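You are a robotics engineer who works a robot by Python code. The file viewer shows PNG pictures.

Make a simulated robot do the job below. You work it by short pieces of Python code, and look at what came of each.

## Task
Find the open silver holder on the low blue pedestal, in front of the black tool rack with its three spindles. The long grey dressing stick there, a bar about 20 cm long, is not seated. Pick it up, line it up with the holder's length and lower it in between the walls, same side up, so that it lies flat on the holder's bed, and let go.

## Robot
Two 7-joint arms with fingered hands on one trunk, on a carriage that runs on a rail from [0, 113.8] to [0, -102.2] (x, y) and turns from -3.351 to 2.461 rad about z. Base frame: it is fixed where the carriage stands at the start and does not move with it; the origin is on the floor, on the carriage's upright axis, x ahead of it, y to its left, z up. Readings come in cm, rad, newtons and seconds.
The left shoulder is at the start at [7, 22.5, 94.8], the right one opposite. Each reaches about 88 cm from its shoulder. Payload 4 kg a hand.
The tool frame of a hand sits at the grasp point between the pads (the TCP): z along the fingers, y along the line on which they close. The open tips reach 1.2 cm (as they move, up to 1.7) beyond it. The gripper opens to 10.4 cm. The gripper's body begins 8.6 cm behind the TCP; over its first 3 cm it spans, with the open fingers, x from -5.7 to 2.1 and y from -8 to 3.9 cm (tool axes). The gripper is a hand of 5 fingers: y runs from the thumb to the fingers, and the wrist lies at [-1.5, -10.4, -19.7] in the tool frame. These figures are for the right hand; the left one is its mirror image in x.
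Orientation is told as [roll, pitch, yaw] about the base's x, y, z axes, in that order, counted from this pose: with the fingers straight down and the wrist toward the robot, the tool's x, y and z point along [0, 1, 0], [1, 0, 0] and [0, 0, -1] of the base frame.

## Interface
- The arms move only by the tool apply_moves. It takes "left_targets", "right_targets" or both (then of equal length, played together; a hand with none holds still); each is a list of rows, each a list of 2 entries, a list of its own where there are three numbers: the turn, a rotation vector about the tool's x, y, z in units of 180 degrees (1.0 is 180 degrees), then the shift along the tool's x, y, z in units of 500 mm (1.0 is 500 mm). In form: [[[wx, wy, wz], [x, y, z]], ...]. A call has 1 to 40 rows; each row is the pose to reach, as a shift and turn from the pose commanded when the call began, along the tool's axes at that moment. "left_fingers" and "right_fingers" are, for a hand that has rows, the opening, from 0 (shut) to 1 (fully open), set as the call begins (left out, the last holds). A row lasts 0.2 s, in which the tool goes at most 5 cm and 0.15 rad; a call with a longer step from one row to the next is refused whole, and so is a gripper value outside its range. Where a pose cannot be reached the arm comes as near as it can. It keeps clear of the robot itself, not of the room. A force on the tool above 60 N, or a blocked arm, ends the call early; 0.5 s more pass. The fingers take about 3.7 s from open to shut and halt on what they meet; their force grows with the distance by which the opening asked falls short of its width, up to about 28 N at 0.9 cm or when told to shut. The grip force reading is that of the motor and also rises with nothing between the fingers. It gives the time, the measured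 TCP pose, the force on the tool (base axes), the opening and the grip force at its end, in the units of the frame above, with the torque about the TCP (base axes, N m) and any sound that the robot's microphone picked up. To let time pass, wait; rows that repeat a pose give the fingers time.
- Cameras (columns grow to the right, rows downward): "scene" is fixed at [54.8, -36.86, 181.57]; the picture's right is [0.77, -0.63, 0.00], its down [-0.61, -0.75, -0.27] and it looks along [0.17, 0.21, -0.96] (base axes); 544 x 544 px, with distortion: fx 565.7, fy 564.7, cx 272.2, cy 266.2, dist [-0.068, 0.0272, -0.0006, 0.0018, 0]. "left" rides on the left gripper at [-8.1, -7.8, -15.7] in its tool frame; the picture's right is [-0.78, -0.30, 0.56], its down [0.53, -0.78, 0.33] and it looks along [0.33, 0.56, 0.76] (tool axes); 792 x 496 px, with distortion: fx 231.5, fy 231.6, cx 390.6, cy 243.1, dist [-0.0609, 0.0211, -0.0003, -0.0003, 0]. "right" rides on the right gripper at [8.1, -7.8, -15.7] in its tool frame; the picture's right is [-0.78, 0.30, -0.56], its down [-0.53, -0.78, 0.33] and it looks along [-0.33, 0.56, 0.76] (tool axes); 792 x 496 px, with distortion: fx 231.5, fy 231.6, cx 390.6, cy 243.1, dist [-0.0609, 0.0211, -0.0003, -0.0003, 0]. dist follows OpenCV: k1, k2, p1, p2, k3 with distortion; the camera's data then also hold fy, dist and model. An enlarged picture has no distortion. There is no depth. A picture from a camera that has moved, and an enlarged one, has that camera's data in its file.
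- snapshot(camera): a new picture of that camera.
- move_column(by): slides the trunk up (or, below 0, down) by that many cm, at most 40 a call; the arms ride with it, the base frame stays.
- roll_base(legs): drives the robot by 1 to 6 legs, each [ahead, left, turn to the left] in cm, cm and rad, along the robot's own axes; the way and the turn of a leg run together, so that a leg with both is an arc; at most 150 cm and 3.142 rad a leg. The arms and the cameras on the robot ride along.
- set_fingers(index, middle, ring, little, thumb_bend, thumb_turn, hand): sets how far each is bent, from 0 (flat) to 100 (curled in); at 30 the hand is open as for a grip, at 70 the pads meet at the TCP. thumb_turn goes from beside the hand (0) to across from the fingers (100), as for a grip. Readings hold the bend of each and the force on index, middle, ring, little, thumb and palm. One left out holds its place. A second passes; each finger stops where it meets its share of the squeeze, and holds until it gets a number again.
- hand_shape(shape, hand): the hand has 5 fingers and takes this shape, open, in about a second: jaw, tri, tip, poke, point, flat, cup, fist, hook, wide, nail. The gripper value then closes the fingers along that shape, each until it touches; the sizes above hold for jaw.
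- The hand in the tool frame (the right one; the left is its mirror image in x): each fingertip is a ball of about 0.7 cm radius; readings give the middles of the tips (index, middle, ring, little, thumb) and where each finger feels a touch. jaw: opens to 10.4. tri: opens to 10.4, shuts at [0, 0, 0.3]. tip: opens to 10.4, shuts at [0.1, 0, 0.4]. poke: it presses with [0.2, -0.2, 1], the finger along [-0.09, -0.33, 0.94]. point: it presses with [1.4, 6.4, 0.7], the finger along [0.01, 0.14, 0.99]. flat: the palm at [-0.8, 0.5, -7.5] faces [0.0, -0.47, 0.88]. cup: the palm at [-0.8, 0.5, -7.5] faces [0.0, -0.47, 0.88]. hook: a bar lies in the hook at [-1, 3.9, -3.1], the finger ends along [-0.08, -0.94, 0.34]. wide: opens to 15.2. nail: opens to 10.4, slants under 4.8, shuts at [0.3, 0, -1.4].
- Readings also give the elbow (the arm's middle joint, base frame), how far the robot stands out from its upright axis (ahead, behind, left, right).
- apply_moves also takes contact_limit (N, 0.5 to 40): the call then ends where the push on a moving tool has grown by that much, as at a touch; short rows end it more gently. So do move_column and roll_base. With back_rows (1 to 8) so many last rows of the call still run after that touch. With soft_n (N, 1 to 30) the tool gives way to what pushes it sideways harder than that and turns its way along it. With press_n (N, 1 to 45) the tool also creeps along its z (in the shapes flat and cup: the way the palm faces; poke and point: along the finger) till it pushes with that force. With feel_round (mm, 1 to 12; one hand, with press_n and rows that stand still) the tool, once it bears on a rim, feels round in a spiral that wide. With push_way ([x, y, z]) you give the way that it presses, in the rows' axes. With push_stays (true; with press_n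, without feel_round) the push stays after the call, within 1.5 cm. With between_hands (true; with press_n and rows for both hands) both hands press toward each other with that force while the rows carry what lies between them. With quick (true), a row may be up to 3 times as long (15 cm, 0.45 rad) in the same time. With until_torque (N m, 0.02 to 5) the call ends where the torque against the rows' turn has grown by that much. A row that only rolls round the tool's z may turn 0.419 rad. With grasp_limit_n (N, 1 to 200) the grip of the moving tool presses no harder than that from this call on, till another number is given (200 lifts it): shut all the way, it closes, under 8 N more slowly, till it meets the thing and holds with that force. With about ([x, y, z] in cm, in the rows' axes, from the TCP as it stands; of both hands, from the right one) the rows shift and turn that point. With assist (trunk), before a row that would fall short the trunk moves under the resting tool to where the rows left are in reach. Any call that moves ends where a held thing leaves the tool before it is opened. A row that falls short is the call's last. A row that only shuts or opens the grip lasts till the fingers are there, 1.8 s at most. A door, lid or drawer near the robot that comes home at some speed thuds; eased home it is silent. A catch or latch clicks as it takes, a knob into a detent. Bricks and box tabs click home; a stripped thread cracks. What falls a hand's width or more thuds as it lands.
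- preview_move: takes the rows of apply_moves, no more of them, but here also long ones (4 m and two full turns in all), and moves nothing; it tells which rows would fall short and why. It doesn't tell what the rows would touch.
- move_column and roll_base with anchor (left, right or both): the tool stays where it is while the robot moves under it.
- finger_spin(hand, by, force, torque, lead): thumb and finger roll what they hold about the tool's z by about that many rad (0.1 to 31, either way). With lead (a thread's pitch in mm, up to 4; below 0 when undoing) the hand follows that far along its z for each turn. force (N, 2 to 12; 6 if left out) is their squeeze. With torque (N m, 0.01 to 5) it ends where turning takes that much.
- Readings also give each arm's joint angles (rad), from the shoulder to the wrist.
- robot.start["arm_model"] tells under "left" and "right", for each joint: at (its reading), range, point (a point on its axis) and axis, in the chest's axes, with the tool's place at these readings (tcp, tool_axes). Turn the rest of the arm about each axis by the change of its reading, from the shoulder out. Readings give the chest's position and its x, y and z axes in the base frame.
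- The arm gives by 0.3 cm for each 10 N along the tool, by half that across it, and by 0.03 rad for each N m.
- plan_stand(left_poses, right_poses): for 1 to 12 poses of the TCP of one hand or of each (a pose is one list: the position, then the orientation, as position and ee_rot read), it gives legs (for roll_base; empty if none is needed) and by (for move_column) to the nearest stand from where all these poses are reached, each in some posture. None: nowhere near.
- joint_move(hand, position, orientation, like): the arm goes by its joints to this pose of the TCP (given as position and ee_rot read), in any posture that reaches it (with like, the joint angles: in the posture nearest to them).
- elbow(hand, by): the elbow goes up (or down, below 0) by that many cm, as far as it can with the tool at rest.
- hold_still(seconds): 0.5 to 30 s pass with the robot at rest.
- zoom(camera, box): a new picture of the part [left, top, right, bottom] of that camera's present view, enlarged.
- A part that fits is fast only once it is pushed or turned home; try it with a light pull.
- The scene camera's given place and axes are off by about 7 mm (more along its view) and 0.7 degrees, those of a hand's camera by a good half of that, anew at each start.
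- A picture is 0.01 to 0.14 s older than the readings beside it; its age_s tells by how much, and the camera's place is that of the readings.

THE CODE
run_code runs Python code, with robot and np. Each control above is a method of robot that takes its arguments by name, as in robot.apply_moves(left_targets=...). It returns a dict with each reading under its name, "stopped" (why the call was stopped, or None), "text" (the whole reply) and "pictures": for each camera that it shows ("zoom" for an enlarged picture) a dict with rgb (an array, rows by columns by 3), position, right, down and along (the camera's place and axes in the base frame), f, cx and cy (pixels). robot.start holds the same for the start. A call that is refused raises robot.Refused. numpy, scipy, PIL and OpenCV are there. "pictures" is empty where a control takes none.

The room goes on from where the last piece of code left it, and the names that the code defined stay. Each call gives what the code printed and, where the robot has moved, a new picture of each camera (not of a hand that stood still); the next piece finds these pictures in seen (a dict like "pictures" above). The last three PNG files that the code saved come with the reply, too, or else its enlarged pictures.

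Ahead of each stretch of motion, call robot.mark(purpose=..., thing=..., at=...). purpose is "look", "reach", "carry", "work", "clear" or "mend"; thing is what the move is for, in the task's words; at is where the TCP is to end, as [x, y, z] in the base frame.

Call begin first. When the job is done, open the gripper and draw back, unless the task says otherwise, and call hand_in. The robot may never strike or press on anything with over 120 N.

Request:
begin()

```text
The code runs in /workdir/runs/start0.
clock: 0.0
left_position: [52.04, -3.27, 118.63]
left_ee_rot: [-0.001, -0.001, 0.002]
left_ft_force: [0.4, 0.8, -0.3]
left_torque: [-0.01, 0.02, 0.02]
left_grip_width: 10.33
left_grasp_force: 0.2
left_shape: jaw
left_bend: [30.0, 30.0, 30.0, 30.0, 30.0, 97.0]
left_finger forces: [0.0, 0.1, 0.0, 0.0, 0.0, 0.1]
left_fingertips: [[-0.6, 5.8, 0.25], [1.16, 5.91, 0.47], [2.76, 5.97, 0.0], [4.36, 5.73, -1.95], [-0.05, -5.82, 0.18]]
left_joint angles: [2.215, -0.028, -1.018, 0.942, 1.22, -2.011, 0.892]
left_elbow: [33.39, 19.92, 115.93]
right_position: [45.18, -39.84, 114.59]
right_ee_rot: [0.001, 0.002, -0.001]
right_ft_force: [-0.5, -0.2, 0.3]
right_torque: [0.02, 0.0, 0.02]
right_grip_width: 10.36
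right_grasp_force: 0.2
right_shape: jaw
right_bend: [30.0, 30.0, 30.0, 30.0, 30.0, 97.0]
right_finger forces: [0.0, 0.1, 0.0, 0.0, 0.0, 0.0]
right_fingertips: [[0.56, 5.83, 0.27], [-1.0, 5.9, 0.43], [-2.73, 5.91, -0.03], [-4.32, 5.71, -1.91], [0.01, -5.86, 0.19]]
right_joint angles: [2.243, 1.044, -1.154, 1.456, -1.611, 2.011, -2.735]
right_elbow: [21.08, -50.7, 106.97]
trunk travel left (down, up): [-44.3, 49.7]
robot x, y, heading: [0.03, -0.14, -0.002]
stands out: [59.6, 22.8, 135.8, 124.2]
chest position: [0.04, 0.02, 94.73]
chest axes: [[1.0, 0.0, 0.0], [0.0, 1.0, 0.0], [0.0, 0.0, 1.0]]
at 0 s; pictures: scene, right, left
```

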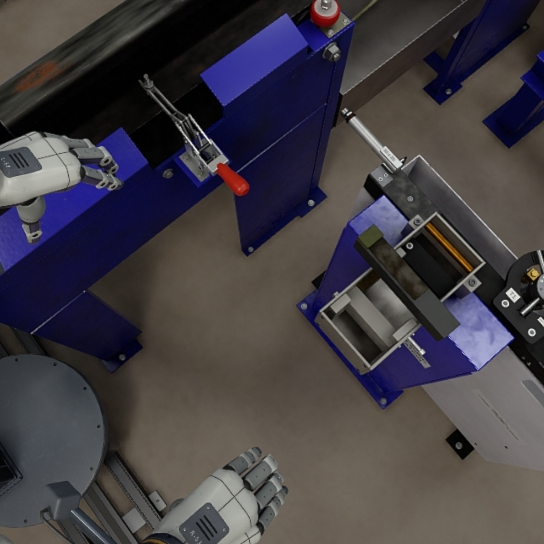

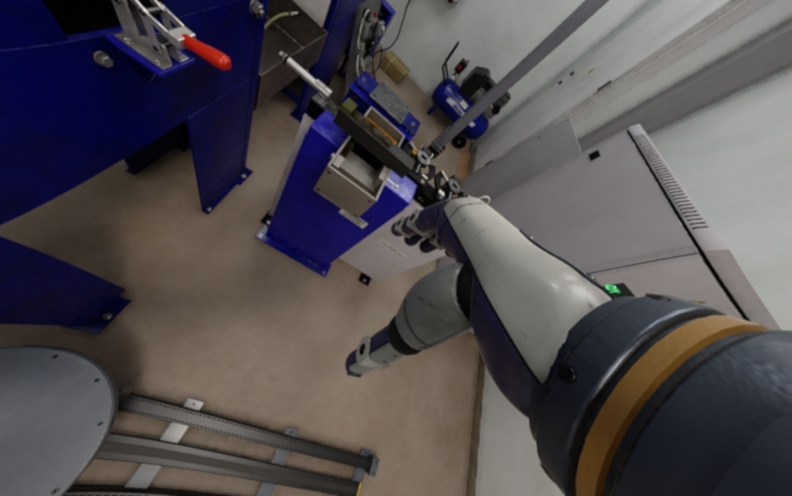

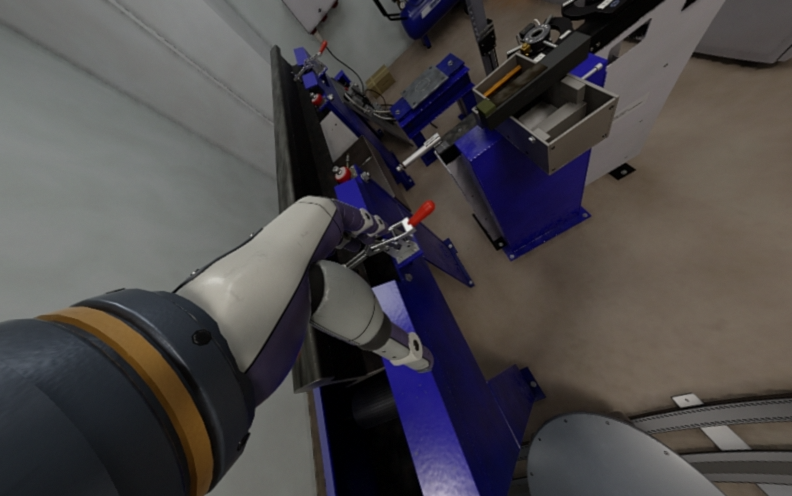

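```python
import json
S=robot.start
print(S.keys())
for c,p in S['pictures'].items():
    print(c,{k:(v if k!='rgb' else v.shape) for k,v in p.items()})
print(S['arm_model'])
z1=robot.zoom(camera='scene',box=[300,190,520,410])
print({k:(v if k!='rgb' else v.shape) for k,v in z1['pictures']['zoom'].items()})
z2=robot.zoom(camera='right',box=[290,80,450,240])
z3=robot.zoom(camera='left',box=[455,10,635,190])
```

```text
dict_keys(['stopped', 'text', 'clock', 'left_position', 'left_ee_rot', 'left_ft_force', 'left_torque', 'left_grip_width', 'left_grasp_force', 'left_shape', 'left_bend', 'left_finger forces', 'left_fingertips', 'left_joint angles', 'left_elbow', 'right_position', 'right_ee_rot', 'right_ft_force', 'right_torque', 'right_grip_width', 'right_grasp_force', 'right_shape', 'right_bend', 'right_finger forces', 'right_fingertips', 'right_joint angles', 'right_elbow', 'trunk travel left (down, up)', 'robot x, y, heading', 'stands out', 'chest position', 'chest axes', 'pictures', 'arm_model'])
scene {'position': array([ 54.8 , -36.86, 181.57]), 'right': array([ 0.7748, -0.6322,  0.    ]), 'down': array([-0.6089, -0.7463, -0.2687]), 'along': array([ 0.1699,  0.2082, -0.9632]), 'f': 565.7, 'cx': 272.2, 'cy': 266.2, 'fy': 564.7, 'dist': array([-0.068 ,  0.0272, -0.0006,  0.0018,  0.    ]), 'model': 'radial', 'age_s': 0.048, 'rgb': (544, 544, 3)}
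right {'position': array([ 37.47, -31.64, 130.48]), 'right': array([ 0.2972, -0.7754,  0.5572]), 'down': array([-0.7767, -0.5357, -0.3314]), 'along': array([ 0.5554, -0.3342, -0.7615]), 'f': 231.5, 'cx': 390.6, 'cy': 243.1, 'fy': 231.6, 'dist': array([-0.0609,  0.0211, -0.0003, -0.0003,  0.    ]), 'model': 'radial', 'age_s': 0.022, 'rgb': (496, 792, 3)}
left {'position': array([ 44.26, -11.32, 134.16]), 'right': array([-0.2949, -0.7769, -0.5563]), 'down': array([-0.7786,  0.5328, -0.3313]), 'along': array([ 0.5538,  0.3354, -0.7621]), 'f': 231.5, 'cx': 390.6, 'cy': 243.1, 'fy': 231.6, 'dist': array([-0.0609,  0.0211, -0.0003, -0.0003,  0.    ]), 'model': 'radial', 'age_s': 0.026, 'rgb': (496, 792, 3)}
{'left': {'at': [2.21535, -0.02775, -1.01665, 0.94213, 1.22068, -2.0101, 0.89204], 'range': [[-1.15192, 2.96706], [-0.40143, 2.56563], [-2.56563, 2.56563], [0.03491, 2.51327], [-2.86234, 2.86234], [-2.00713, 2.00713], [-3.00197, 3.00197]], 'point': [[7.0, 15.5, 0.0], [7.0, 22.5, 0.0], [15.15, 22.22, 6.13], [33.5, 19.86, 21.23], [37.22, 13.6, 28.71], [41.55, -1.71, 43.55], [44.86, -1.71, 39.16]], 'axis': [[0.0, -1.0, 0.0], [-0.6008, 0.0, 0.7994], [-0.7991, 0.0277, -0.6006], [0.4993, -0.526, -0.6885], [-0.199, 0.7038, -0.6819], [-0.6209, -0.6289, -0.4679], [-0.6016, -0.0004, 0.7988]], 'slides': [False, False, False, False, False, False, False], 'tcp': [51.99, -3.21, 23.82], 'tool_axes': [[-0.0013, 1.0, -0.0005], [1.0, 0.0013, -0.0002], [-0.0002, -0.0005, -1.0]]}, 'right': {'at': [2.24275, 1.04406, -1.15279, 1.45595, -1.61024, 2.00992, -2.73563], 'range': [[-1.15192, 2.96706], [-0.40143, 2.56563], [-2.56563, 2.56563], [0.03491, 2.51327], [-2.86234, 2.86234], [-2.00713, 2.00713], [-3.00197, 3.00197]], 'point': [[7.0, -15.5, 0.0], [7.0, -22.5, 0.0], [11.01, -31.32, 3.19], [21.11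, -50.97, 12.26], [25.98, -49.14, 21.3], [34.87, -41.36, 39.58], [38.18, -41.36, 35.18]], 'axis': [[0.0, -1.0, 0.0], [0.6226, 0.0, -0.7826], [0.3934, -0.8644, 0.313], [-0.8435, -0.2041, 0.4968], [0.4082, 0.3574, 0.84], [-0.3154, 0.9187, -0.2376], [0.6018, 0.0, -0.7986]], 'slides': [False, False, False, False, False, False, False], 'tcp': [45.31, -39.86, 19.85], 'tool_axes': [[0.0, 1.0, 0.0], [1.0, 0.0, 0.0], [0.0, 0.0, -1.0]]}}
{'position': array([ 54.8 , -36.86, 181.57]), 'right': array([ 0.7748, -0.6322,  0.    ]), 'down': array([-0.6089, -0.7463, -0.2687]), 'along': array([ 0.1699,  0.2082, -0.9632]), 'f': 1377.3, 'cx': -67.8, 'cy': 187.7, 'age_s': 0.048, 'rgb': (544, 544, 3)}
at 0 s; pictures: 002_zoom.png, 003_zoom.png, 004_zoom.png
```

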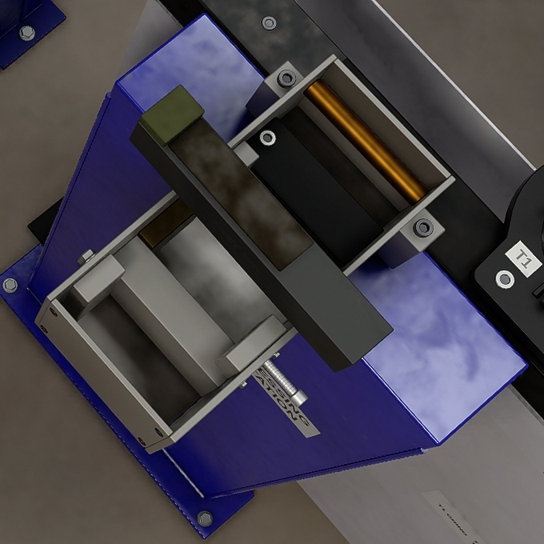

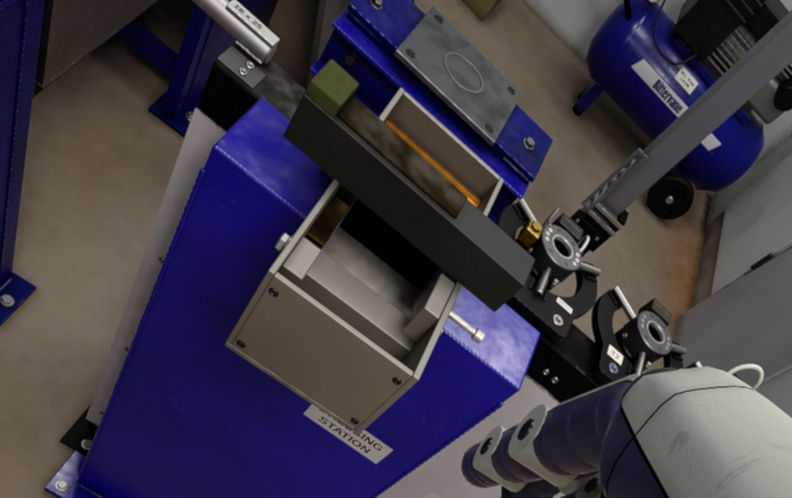

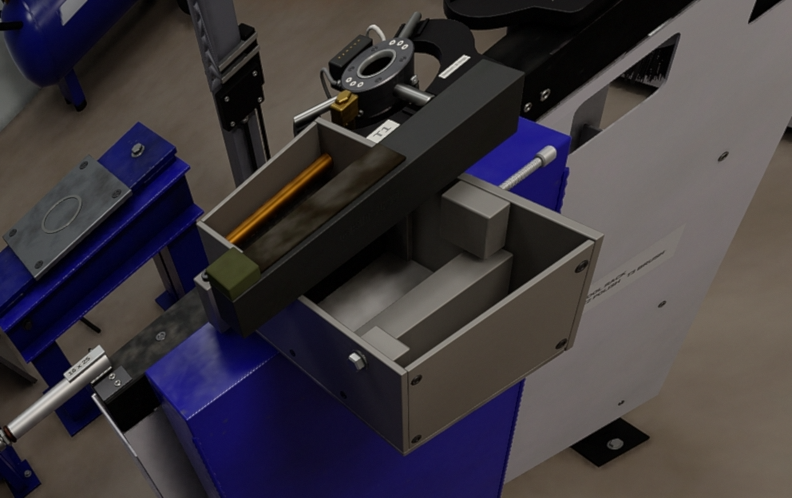

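```python
from PIL import Image, ImageDraw
import cv2
Z={}
Z['s']=robot.zoom(camera='scene',box=[310,200,490,380])['pictures']['zoom']
Z['r']=robot.zoom(camera='right',box=[305,90,425,220])['pictures']['zoom']
Z['l']=robot.zoom(camera='left',box=[465,20,625,180])['pictures']['zoom']
for k,p in Z.items():
    print(k,{a:(v if a!='rgb' else v.shape) for a,v in p.items()})
    im=p['rgb'].astype(float)/255
    im=(im**0.6*255).astype(np.uint8)
    Image.fromarray(im).resize((im.shape[1]*2,im.shape[0]*2),Image.BICUBIC).save(f'z_{k}.png')
```

```text
s {'position': array([ 54.8 , -36.86, 181.57]), 'right': array([ 0.7748, -0.6322,  0.    ]), 'down': array([-0.6089, -0.7463, -0.2687]), 'along': array([ 0.1699,  0.2082, -0.9632]), 'f': 1688.3, 'cx': -112.8, 'cy': 199.6, 'age_s': 0.048, 'rgb': (544, 544, 3)}
r {'position': array([ 37.47, -31.64, 130.48]), 'right': array([ 0.2972, -0.7754,  0.5572]), 'down': array([-0.7767, -0.5357, -0.3314]), 'along': array([ 0.5554, -0.3342, -0.7615]), 'f': 858.3, 'cx': 493.7, 'cy': 583.7, 'age_s': 0.022, 'rgb': (498, 792, 3)}
l {'position': array([ 44.26, -11.32, 134.16]), 'right': array([-0.2949, -0.7769, -0.5563]), 'down': array([-0.7786,  0.5328, -0.3313]), 'along': array([ 0.5538,  0.3354, -0.7621]), 'f': 680.8, 'cx': -75.5, 'cy': 685.4, 'age_s': 0.026, 'rgb': (498, 792, 3)}
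at 0 s; pictures: z_s.png, z_r.png, z_l.png
```

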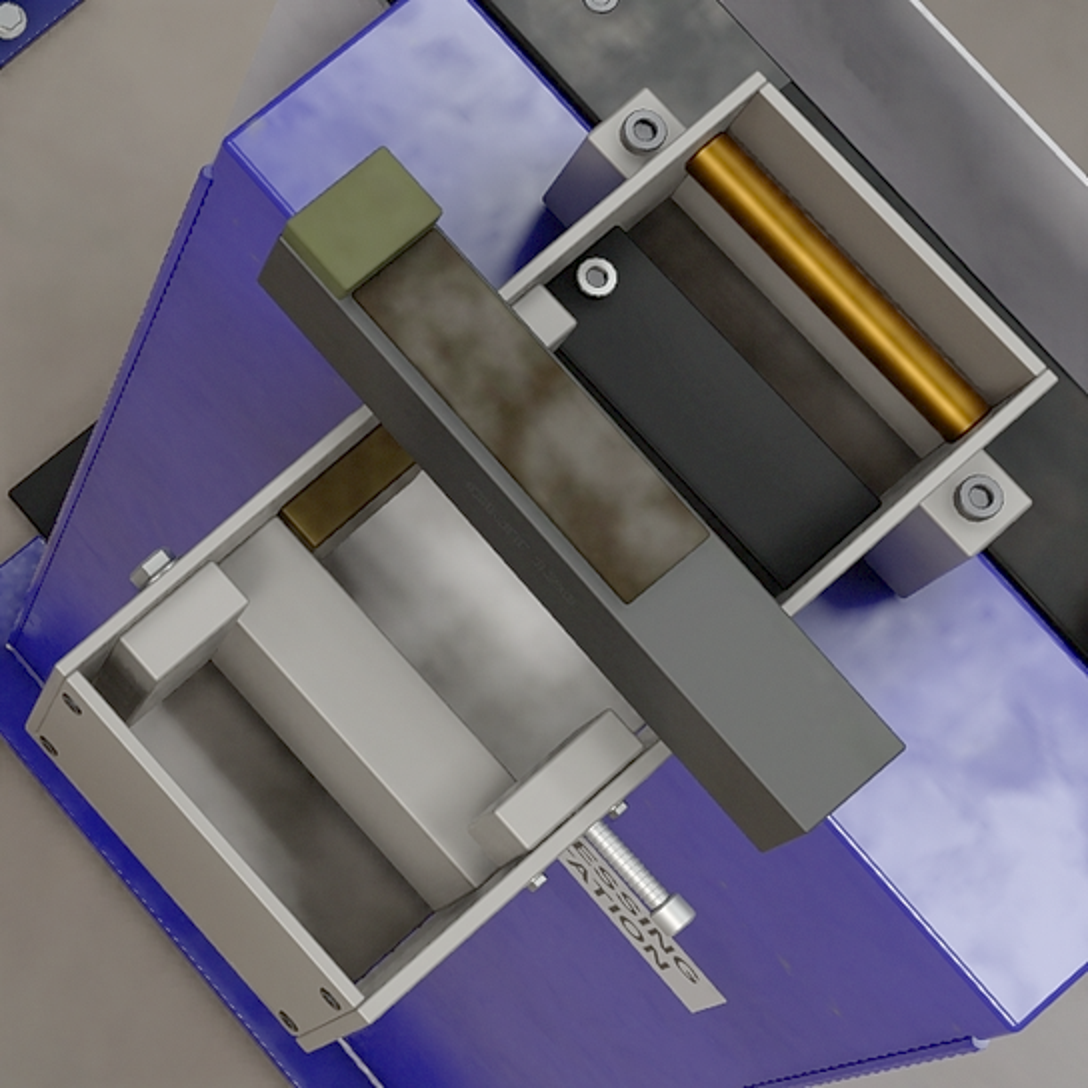

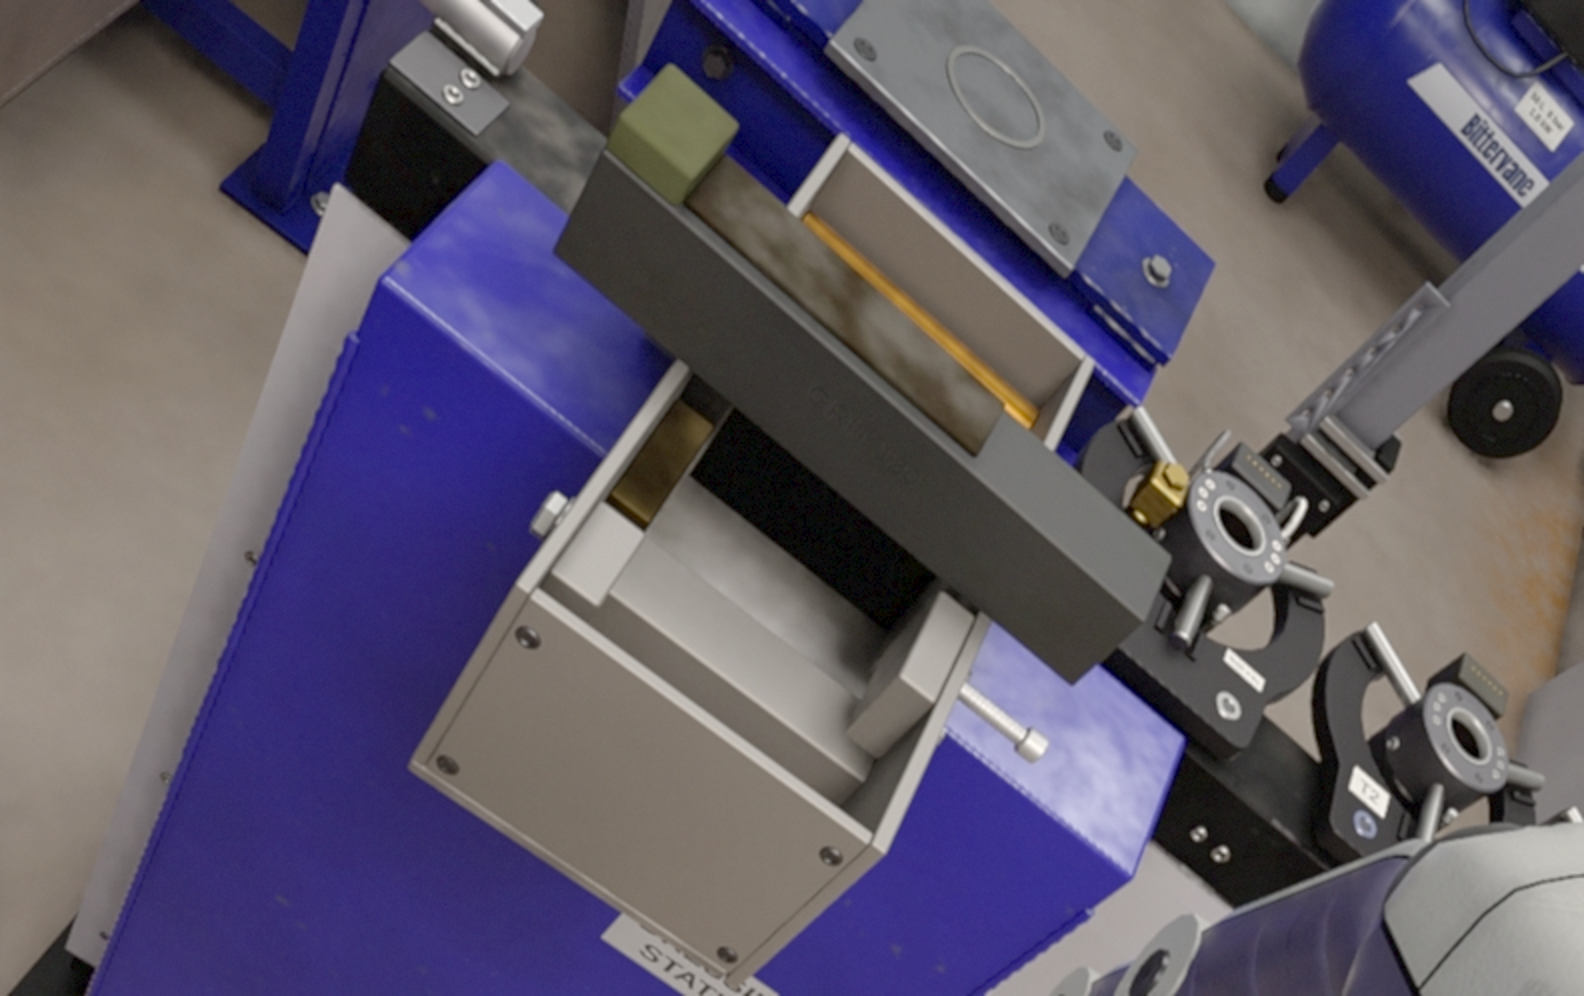

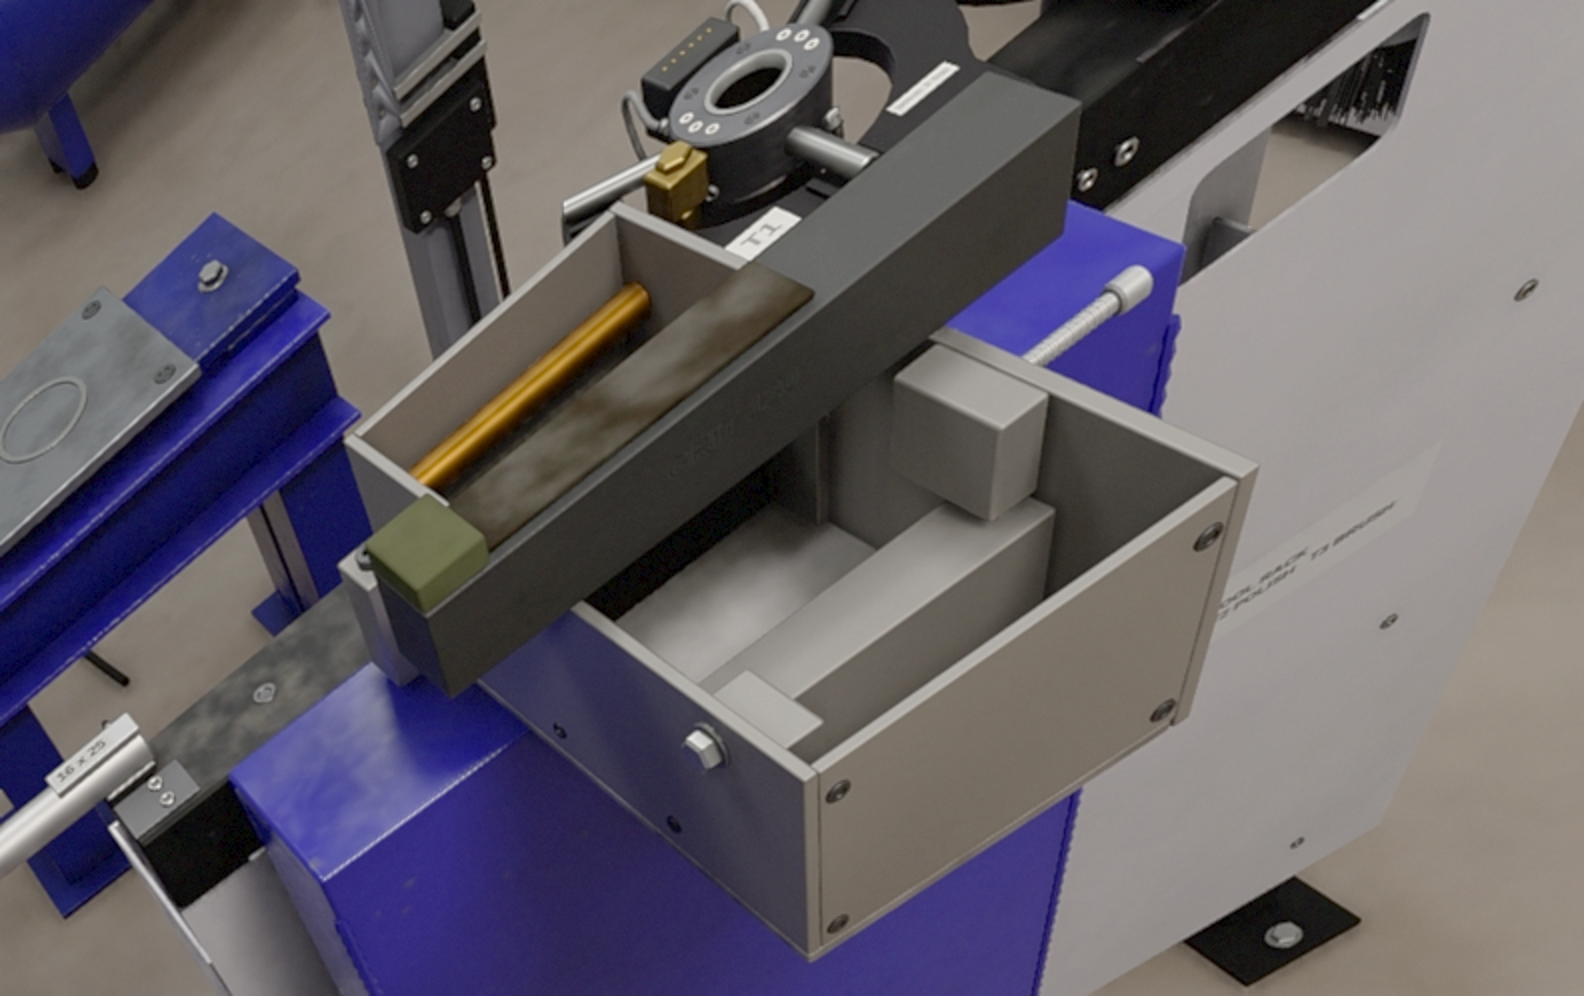

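```python
def ray(p,u,v,sc=2):
    u=(u+0.5)/sc-0.5; v=(v+0.5)/sc-0.5
    d=p['right']*(u-p['cx'])/p['f']+p['down']*(v-p['cy'])/p['f']+p['along']
    return np.array(p['position'],float),d/np.linalg.norm(d)
def tri(rs):
    A=np.zeros((3,3));b=np.zeros(3)
    for o,d in rs:
        M=np.eye(3)-np.outer(d,d);A+=M;b+=M@o
    X=np.linalg.solve(A,b)
    return X,[np.linalg.norm(np.cross(X-o,d)) for o,d in rs]
pts={
'A':dict(s=(57,663),r=(518,583),l=(808,781)),
'B':dict(s=(370,1022),r=(885,851),l=(1259,465)),
'C':dict(s=(1057,379),r=(1096,361),l=(620,201)),
'D':dict(s=(757,71),r=(840,134),l=(344,438)),
'Abot':dict(s=(25,727),r=(409,767),l=(812,960)),
'Bbot':dict(s=(305,1052),r=(737,985),l=(1188,720)),
'st_tn_R':dict(s=(806,832),r=(1143,622),l=(1080,101)),
'st_tf_R':dict(s=(905,746),r=(1171,557),l=(988,69)),
'st_bn_R':dict(s=(762,852),r=(1072,684),l=(1063,234)),
'st_tn_L':dict(s=(281,236),r=(606,149),l=(428,617)),
'st_bn_L':dict(s=(258,279),r=(554,251),l=(450,699)),
'green_fL':dict(s=(385,146),r=(672,63),l=(366,541)),
'green_fR':dict(s=(441,210),r=(738,122),l=(428,495)),
'patch_nR':dict(s=(627,603),r=(976,455),l=(813,293)),
'patch_fR':dict(s=(709,537),r=(1005,406),l=(752,262)),
'ped_nL':dict(s=(226,141),r=(384,279),l=(325,880)),
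'ped_nR':dict(s=(1018,1030),r=(1133,874),l=(1183,246)),
'screw':dict(s=(675,915),r=(1032,745),l=(1130,287)),
'jawR_in_n':dict(s=(493,812),r=(898,675),l=(1002,430)),
'jawR_in_f':dict(s=(611,709),r=(942,590),l=(895,376)),
'jawL_in_n':dict(s=(160,680),r=(598,604),l=(823,720)),
'jawL_in_f':dict(s=(247,603),r=(645,532),l=(748,671)),
'bar_nR':dict(s=(475,887),r=(866,779),l=(1054,510)),
}
P={}
for n,d in pts.items():
    X,e=tri([ray(Z[k],*uv) for k,uv in d.items()])
    X2,e2=tri([ray(Z[k],*uv) for k,uv in d.items() if k!='s'])
    P[n]=X
    print(n,X.round(2),np.round(e,2),'| hands',X2.round(2),np.round(e2,2))
```

```text
A [ 71.29 -28.64  94.12] [0.44 0.32 0.2 ] | hands [ 71.41 -28.91  93.84] [0.12 0.12]
B [ 71.5  -40.71  94.14] [0.34 0.39 0.18] | hands [ 72.09 -41.26  93.37] [0.14 0.14]
C [ 97.27 -39.63  94.27] [0.3  0.37 0.12] | hands [ 98.46 -40.17  93.46] [0.04 0.04]
D [ 97.15 -28.11  94.21] [0.29 0.29 0.16] | hands [ 97.82 -28.34  93.74] [0.13 0.13]
Abot [ 71.14 -28.61  84.89] [0.46 0.42 0.26] | hands [ 71.48 -28.93  84.24] [0.22 0.22]
Bbot [ 71.33 -40.56  84.86] [0.34 0.41 0.18] | hands [ 72.02 -41.17  83.75] [0.12 0.12]
st_tn_R [ 82.3 -43.9  98. ] [0.31 0.4  0.22] | hands [ 83.27 -44.58  97.19] [0.14 0.14]
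st_tf_R [ 85.68 -43.9   98.08] [0.3  0.39 0.18] | hands [ 86.69 -44.55  97.31] [0.11 0.11]
st_bn_R [ 82.26 -43.84  94.31] [0.29 0.37 0.16] | hands [ 83.14 -44.46  93.51] [0.1 0.1]
st_tn_L [ 82.47 -24.05  97.97] [0.35 0.22 0.15] | hands [ 82.58 -24.23  97.82] [0.02 0.02]
st_bn_L [ 82.46 -23.98  94.2 ] [0.36 0.27 0.13] | hands [ 82.75 -24.19  93.87] [0.07 0.07]
green_fL [ 85.8  -24.07  99.19] [0.32 0.21 0.13] | hands [ 85.95 -24.24  99.02] [0.06 0.06]
green_fR [ 85.75 -26.28  99.15] [0.32 0.22 0.1 ] | hands [ 85.97 -26.47  98.94] [0.01 0.01]
patch_nR [ 82.75 -36.84  98.22] [0.3  0.33 0.13] | hands [ 83.44 -37.24  97.65] [0.09 0.09]
patch_fR [ 85.54 -36.89  98.22] [0.28 0.31 0.11] | hands [ 86.26 -37.28  97.66] [0.06 0.06]
ped_nL [ 87.66 -18.71  84.47] [0.48 0.3  0.22] | hands [ 87.84 -18.93  84.19] [0.09 0.09]
ped_nR [ 87.47 -52.79  84.67] [0.26 0.41 0.26] | hands [ 88.82 -53.82  83.31] [0.13 0.13]
screw [ 79.55 -43.68  93.67] [0.33 0.38 0.19] | hands [ 80.26 -44.26  92.92] [0.15 0.15]
jawR_in_n [ 77.58 -38.69  94.19] [0.31 0.34 0.17] | hands [ 78.15 -39.12  93.57] [0.14 0.14]
jawR_in_f [ 81.8  -38.63  94.28] [0.3  0.34 0.15] | hands [ 82.49 -39.07  93.62] [0.11 0.11]
jawL_in_n [ 73.34 -30.56  93.21] [0.36 0.32 0.2 ] | hands [ 73.61 -30.83  92.81] [0.17 0.17]
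jawL_in_f [ 76.51 -30.44  93.32] [0.33 0.29 0.11] | hands [ 76.88 -30.71  92.87] [0.08 0.08]
bar_nR [ 76.79 -39.98  90.59] [0.35 0.41 0.18] | hands [ 77.58 -40.57  89.65] [0.13 0.13]
at 0 s; pictures: none, as the robot has not moved
```

```python
for yaw in (np.pi/2,-np.pi/2):
    poses=[[84,-34,96.5,0,0,0],[84,-34,104,0,0,0],[83,-34.4,102,0,0,yaw],[83,-34.4,92.7,0,0,yaw]]
    for h in ('right','left'):
        try:
            r=robot.plan_stand(**{h+'_poses':poses})
            print(h,yaw,r['text'])
        except Exception as e: print(h,yaw,'ERR',e)
for c in ('scene','right','left'):
    im=S['pictures'][c]['rgb'].astype(float)/255
    im=(im**0.6*255).astype(np.uint8)
    Image.fromarray(im).resize((im.shape[1]*2,im.shape[0]*2),Image.BICUBIC).save(f'f_{c}.png')
```

```text
right 1.5707963267948966 legs: [[0.0, -30.0, 0.0], [0.0, 0.0, 1.047]]
by: 20.0
left 1.5707963267948966 legs: [[0.0, -45.0, 0.0], [0.0, 0.0, -1.047]]
by: 20.0
right -1.5707963267948966 legs: [[0.0, -15.0, 0.0], [0.0, 0.0, 1.047]]
by: 20.0
left -1.5707963267948966 legs: [[0.0, -22.5, 0.0], [0.0, 0.0, -1.047]]
by: 20.0
at 0 s; pictures: scene, f_scene.png, f_right.png, f_left.png
```

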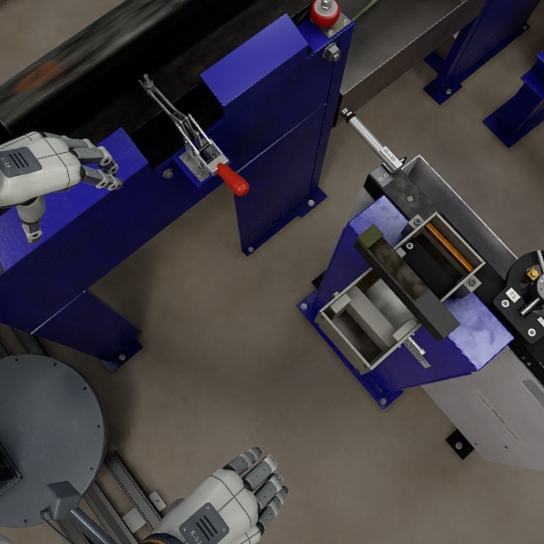

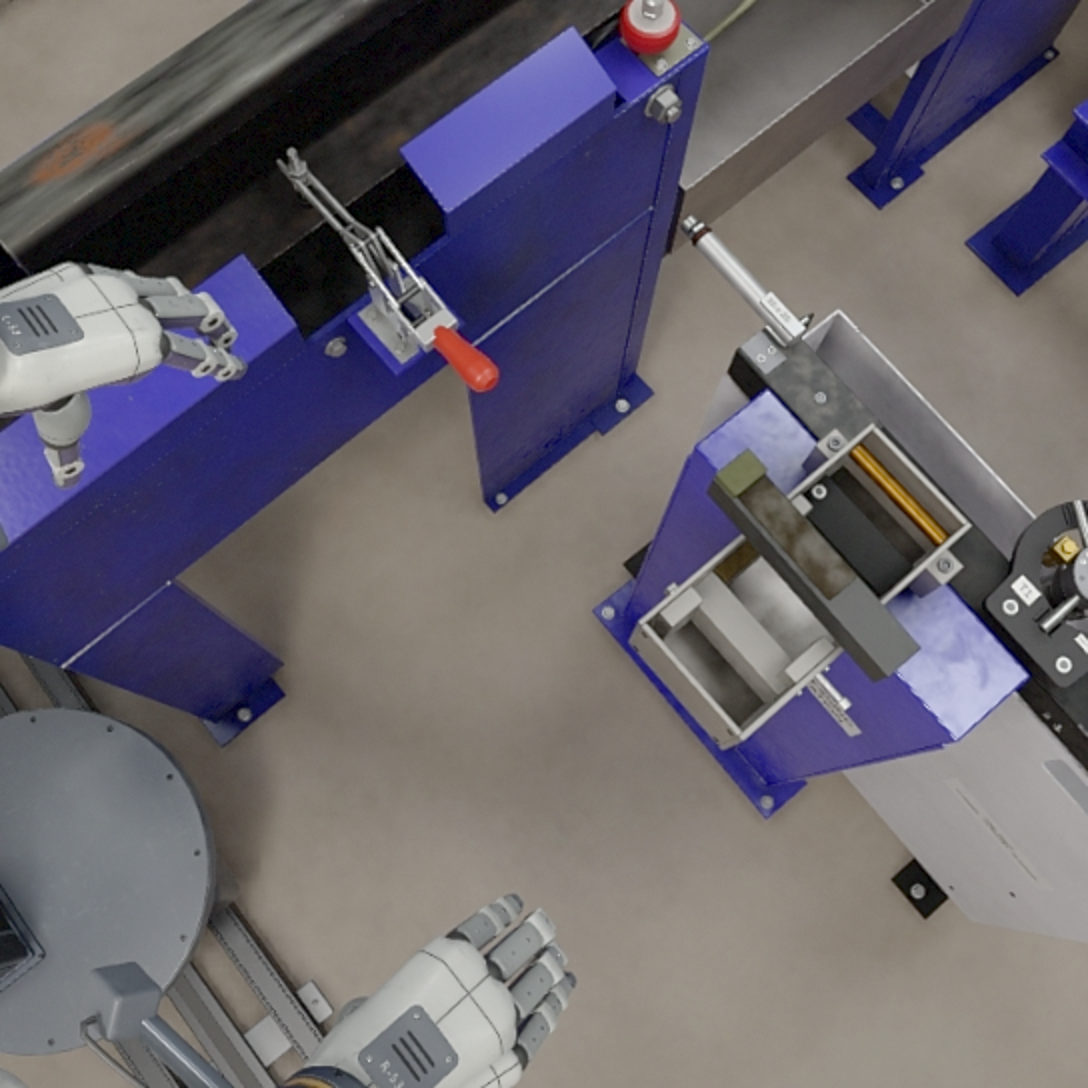

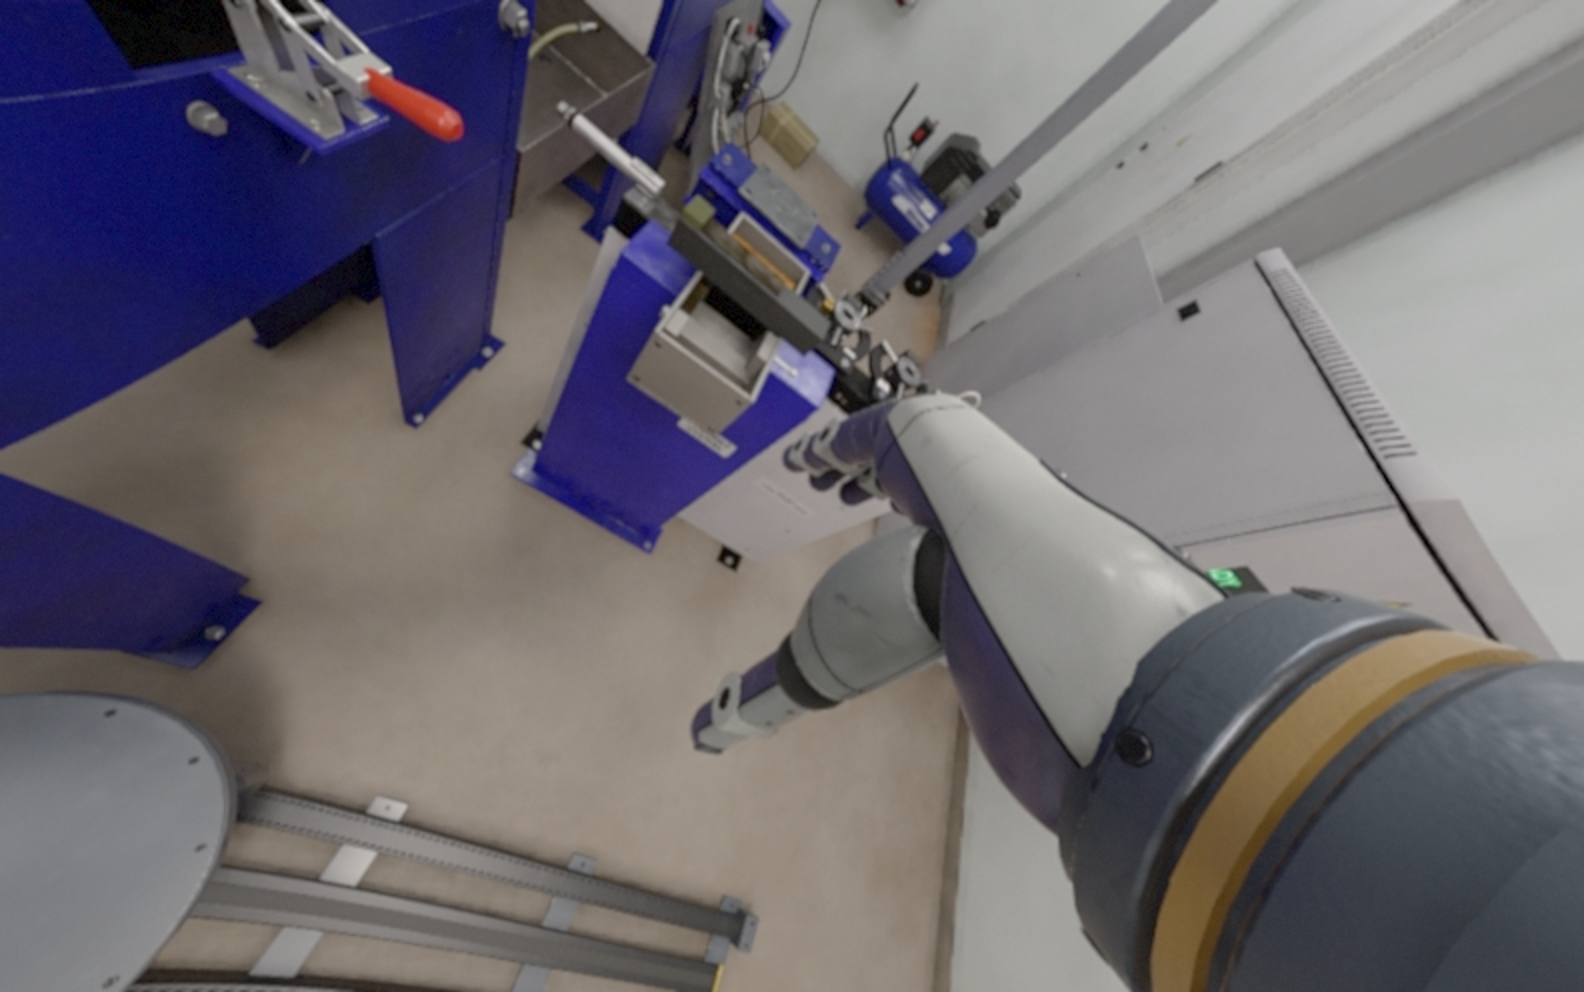

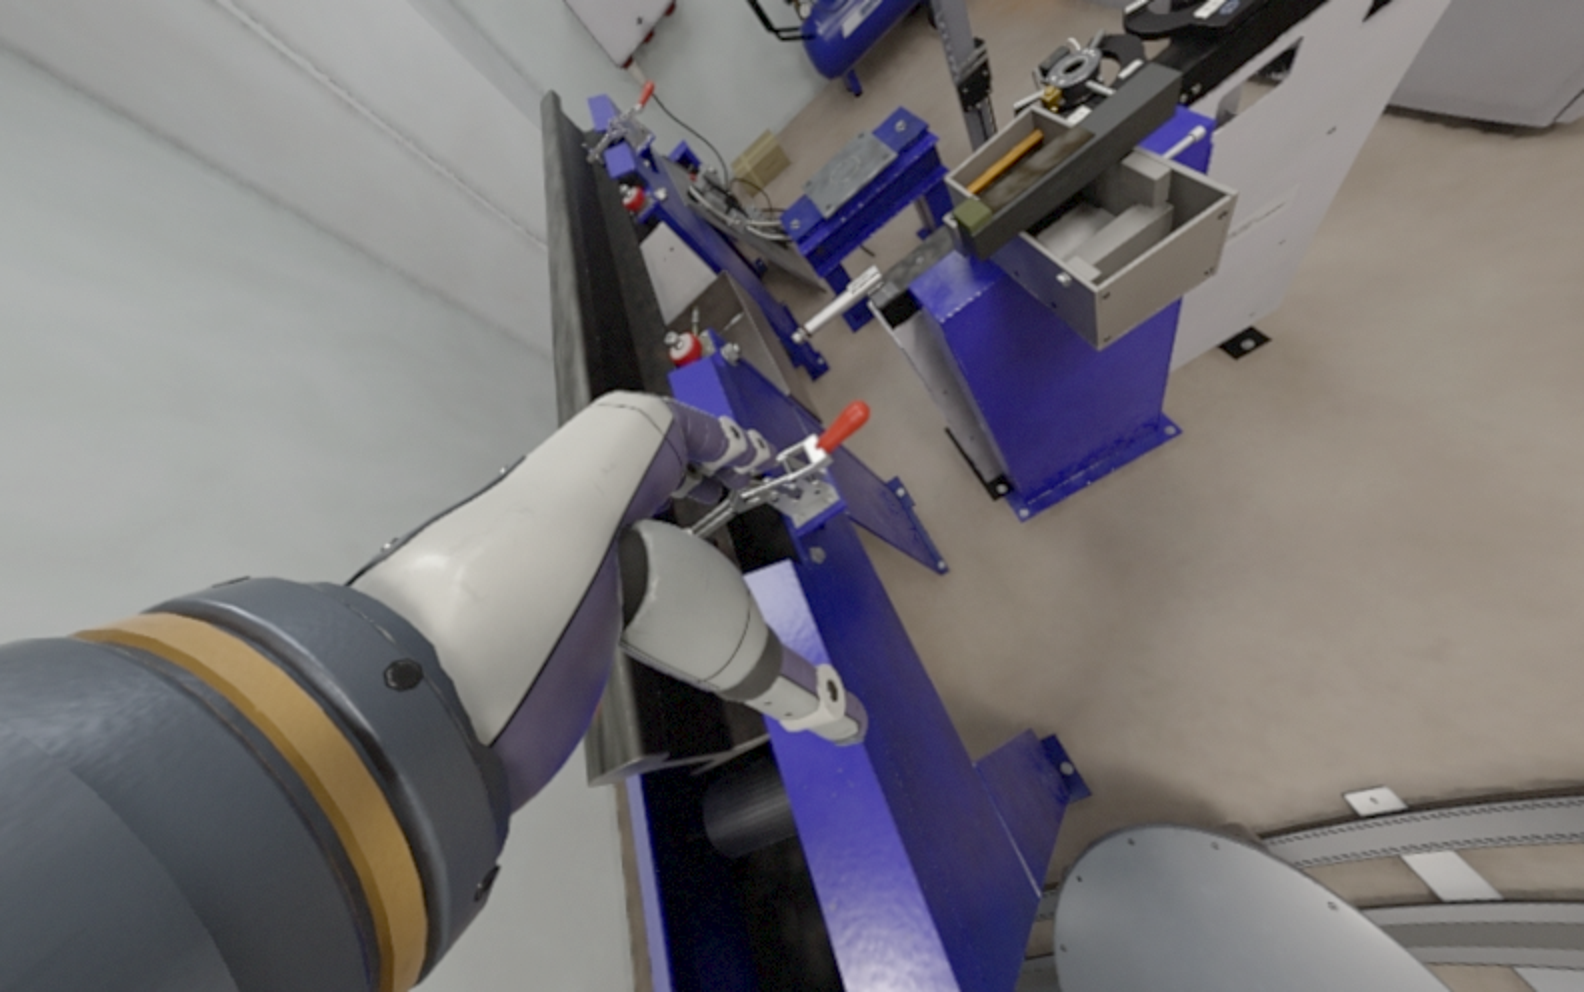

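```python
from scipy.optimize import least_squares
from scipy.spatial.transform import Rotation as Ro
def nrm(p,u,v,sc=2):
    u=(u+0.5)/sc-0.5; v=(v+0.5)/sc-0.5
    if 'dist' in p:
        K=np.array([[p['f'],0,p['cx']],[0,p['fy'],p['cy']],[0,0,1]])
        q=cv2.undistortPoints(np.array([[[u,v]]],float),K,np.array(p['dist']))[0,0]
        return q
    return np.array([(u-p['cx'])/p['f'],(v-p['cy'])/p['f']])
F={'s':S['pictures']['scene'],'r':S['pictures']['right'],'l':S['pictures']['left']}
cams={k:(np.array(F[k]['position'],float),np.array([F[k]['right'],F[k]['down'],F[k]['along']]).T) for k in F}
obs=[]
for n,d in pts.items():
    for k,uv in d.items(): obs.append((n,k,nrm(Z[k],*uv),1.2/Z[k]['f']))
far={
'floor1':dict(s=(501,499),r=(418,417),l=(941,567)),
'floor2':dict(s=(622,406),r=(487,352),l=(901,493)),
'floor3':dict(s=(244,715),r=(214,634),l=(1066,769)),
'floor4':dict(s=(608,612),r=(521,470),l=(1023,513)),
'floor5':dict(s=(766,803),r=(647,544),l=(1170,431)),
'floor6':dict(s=(917,891),r=(729,560),l=(1248,345)),
'nut':dict(s=(666,106),r=(516,18),l=(731,352)),
'nut2':dict(s=(336,347),r=(208,119),l=(818,555)),
'red':dict(s=(482,374),r=(447,124),l=(858,414)),
'cyl':dict(s=(690,223),r=(563,108),l=(798,338)),
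'bluetop':dict(s=(296,320),l=(790,559)),
'bluetop2':dict(s=(243,254),l=(745,574)),
'blackend':dict(s=(20,268),l=(637,755)),
'clamptip':dict(s=(291,153),l=(690,532)),
}
for n,d in far.items():
    for k,uv in d.items(): obs.append((n,k,nrm(F[k],*uv),(1.0 if n not in('blackend','clamptip') else 6)/F[k]['f']))
names=list(pts)+list(far)
def cray(cam,q):
    d=cam[1]@np.array([q[0],q[1],1]);return cam[0],d/np.linalg.norm(d)
X0={n:tri([cray(cams[k],q) for m,k,q,s in obs if m==n])[0] for n in names}
ck=['s','r','l']; sig={'s':(0.5,np.radians(0.5)),'r':(0.3,np.radians(0.3)),'l':(0.3,np.radians(0.3))}
def unpack(x):
    C={k:(cams[k][0]+x[6*i:6*i+3],Ro.from_rotvec(x[6*i+3:6*i+6]).as_matrix()@cams[k][1]) for i,k in enumerate(ck)}
    X={n:x[18+3*i:21+3*i] for i,n in enumerate(names)}
    return C,X
def res(x):
    C,X=unpack(x);r=[]
    for n,k,q,s in obs:
        c=C[k][1].T@(X[n]-C[k][0]); r+=list((c[:2]/c[2]-q)/s)
    for i,k in enumerate(ck):
        r+=list(x[6*i:6*i+3]/sig[k][0])+list(x[6*i+3:6*i+6]/sig[k][1])
    for a,b in (('A','B'),('A','C'),('A','D'),('A','st_bn_R'),('A','st_bn_L'),('st_tn_R','st_tn_L'),('ped_nL','ped_nR'),('floor4','floor5'),('floor1','floor3')):
        r.append((X[a][2]-X[b][2])/0.05)
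    return np.array(r)
x0=np.concatenate([np.zeros(18)]+[X0[n] for n in names])
so=least_squares(res,x0,loss='soft_l1')
C,X=unpack(so.x)
print(np.sqrt(np.mean(so.fun**2)))
for i,k in enumerate(ck): print(k,so.x[6*i:6*i+3].round(2),np.degrees(so.x[6*i+3:6*i+6]).round(2))
for n in names: print(n,X[n].round(2))
def onz(cam,q,z):
    o,d=cray(cam,q);return o+d*(z-o[2])/d[2]
zb=X['bar_nR'][2]
for n,uv,z in [('blk_fL',(617,226),zb),('blk_fR',(881,502),zb),('blk_nR',(785,588),zb),('blk_nL',(562,350),zb),('bolt',(597,276),zb+0.5),('bar_fL',(278,516),zb),('bar_fR',(514,778),zb),('bar_nL',(212,659),zb),('rodL',(708,155),92.5),('rodR',(968,420),92.5),('sm1',(577,320),93.3),('sm2',(541,284),93.3),('brass',(315,545),90.5),('brass2',(412,462),90.5)]:
    print(n,onz(C['s'],nrm(Z['s'],*uv),z).round(2))
print('rodR',tri([cray(C['s'],nrm(Z['s'],968,422)),cray(C['l'],nrm(Z['l'],640,299))]))
```

```text
0.804963316557945
s [-0.35 -0.01 -0.05] [-0.58 -0.23  0.24]
r [ 0.23 -0.13 -0.18] [-0.13  0.23  0.1 ]
l [-0.08  0.13  0.22] [ 0.13  0.39 -0.27]
A [ 71.43 -29.03  93.46]
B [ 71.71 -41.24  93.44]
C [ 97.77 -40.1   93.46]
D [ 97.53 -28.46  93.46]
Abot [ 71.4  -29.03  83.82]
Bbot [ 71.65 -41.19  83.72]
st_tn_R [ 82.6  -44.42  97.36]
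st_tf_R [ 86.03 -44.41  97.41]
st_bn_R [ 82.66 -44.43  93.47]
st_tn_L [ 82.67 -24.35  97.36]
st_bn_L [ 82.71 -24.3   93.46]
green_fL [ 86.   -24.37  98.61]
green_fR [ 85.98 -26.59  98.57]
patch_nR [ 83.03 -37.28  97.57]
patch_fR [ 85.84 -37.32  97.56]
ped_nL [ 88.01 -18.98  83.53]
ped_nR [ 88.05 -53.61  83.52]
screw [ 79.86 -44.26  92.91]
jawR_in_n [ 77.86 -39.2   93.45]
jawR_in_f [ 82.12 -39.12  93.52]
jawL_in_n [ 73.55 -30.98  92.46]
jawL_in_f [ 76.75 -30.84  92.56]
bar_nR [ 77.11 -40.53  89.7 ]
floor1 [84.78  9.51  1.63]
floor2 [110.78   9.27   2.46]
floor3 [30.55  6.91  1.63]
floor4 [ 85.95 -16.68   3.81]
floor5 [ 85.7  -55.01   3.81]
floor6 [ 94.8  -79.73   3.37]
nut [108.52   9.53  85.8 ]
nut2 [67.92  9.18 84.94]
red [74.52 -5.3  95.11]
cyl [102.49  -1.31  84.21]
bluetop [65.59  9.51 92.84]
bluetop2 [64.96 14.11 98.55]
blackend [ 50.17  16.92 109.79]
clamptip [74.15 20.56 96.31]
blk_fL [ 92.97 -29.04  89.7 ]
blk_fR [ 93.22 -39.68  89.7 ]
blk_nR [ 89.41 -39.78  89.7 ]
blk_nL [ 89.23 -30.78  89.7 ]
bolt [ 91.3  -29.82  90.2 ]
bar_fL [ 79.76 -29.36  89.7 ]
bar_fR [ 79.94 -38.98  89.7 ]
bar_nL [ 75.66 -31.27  89.7 ]
rodL [ 95.2  -29.34  92.5 ]
rodR [ 95.5  -39.42  92.5 ]
sm1 [ 88.77 -30.65  93.3 ]
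sm2 [ 88.69 -29.27  93.3 ]
brass [ 79.79 -30.69  90.5 ]
brass2 [ 83.47 -30.61  90.5 ]
rodR (array([ 96.37074994, -39.56613783,  90.44089683]), [np.float64(0.057338602943487846), np.float64(0.057338602943509676)])
at 0 s; pictures: none, as the robot has not moved
```

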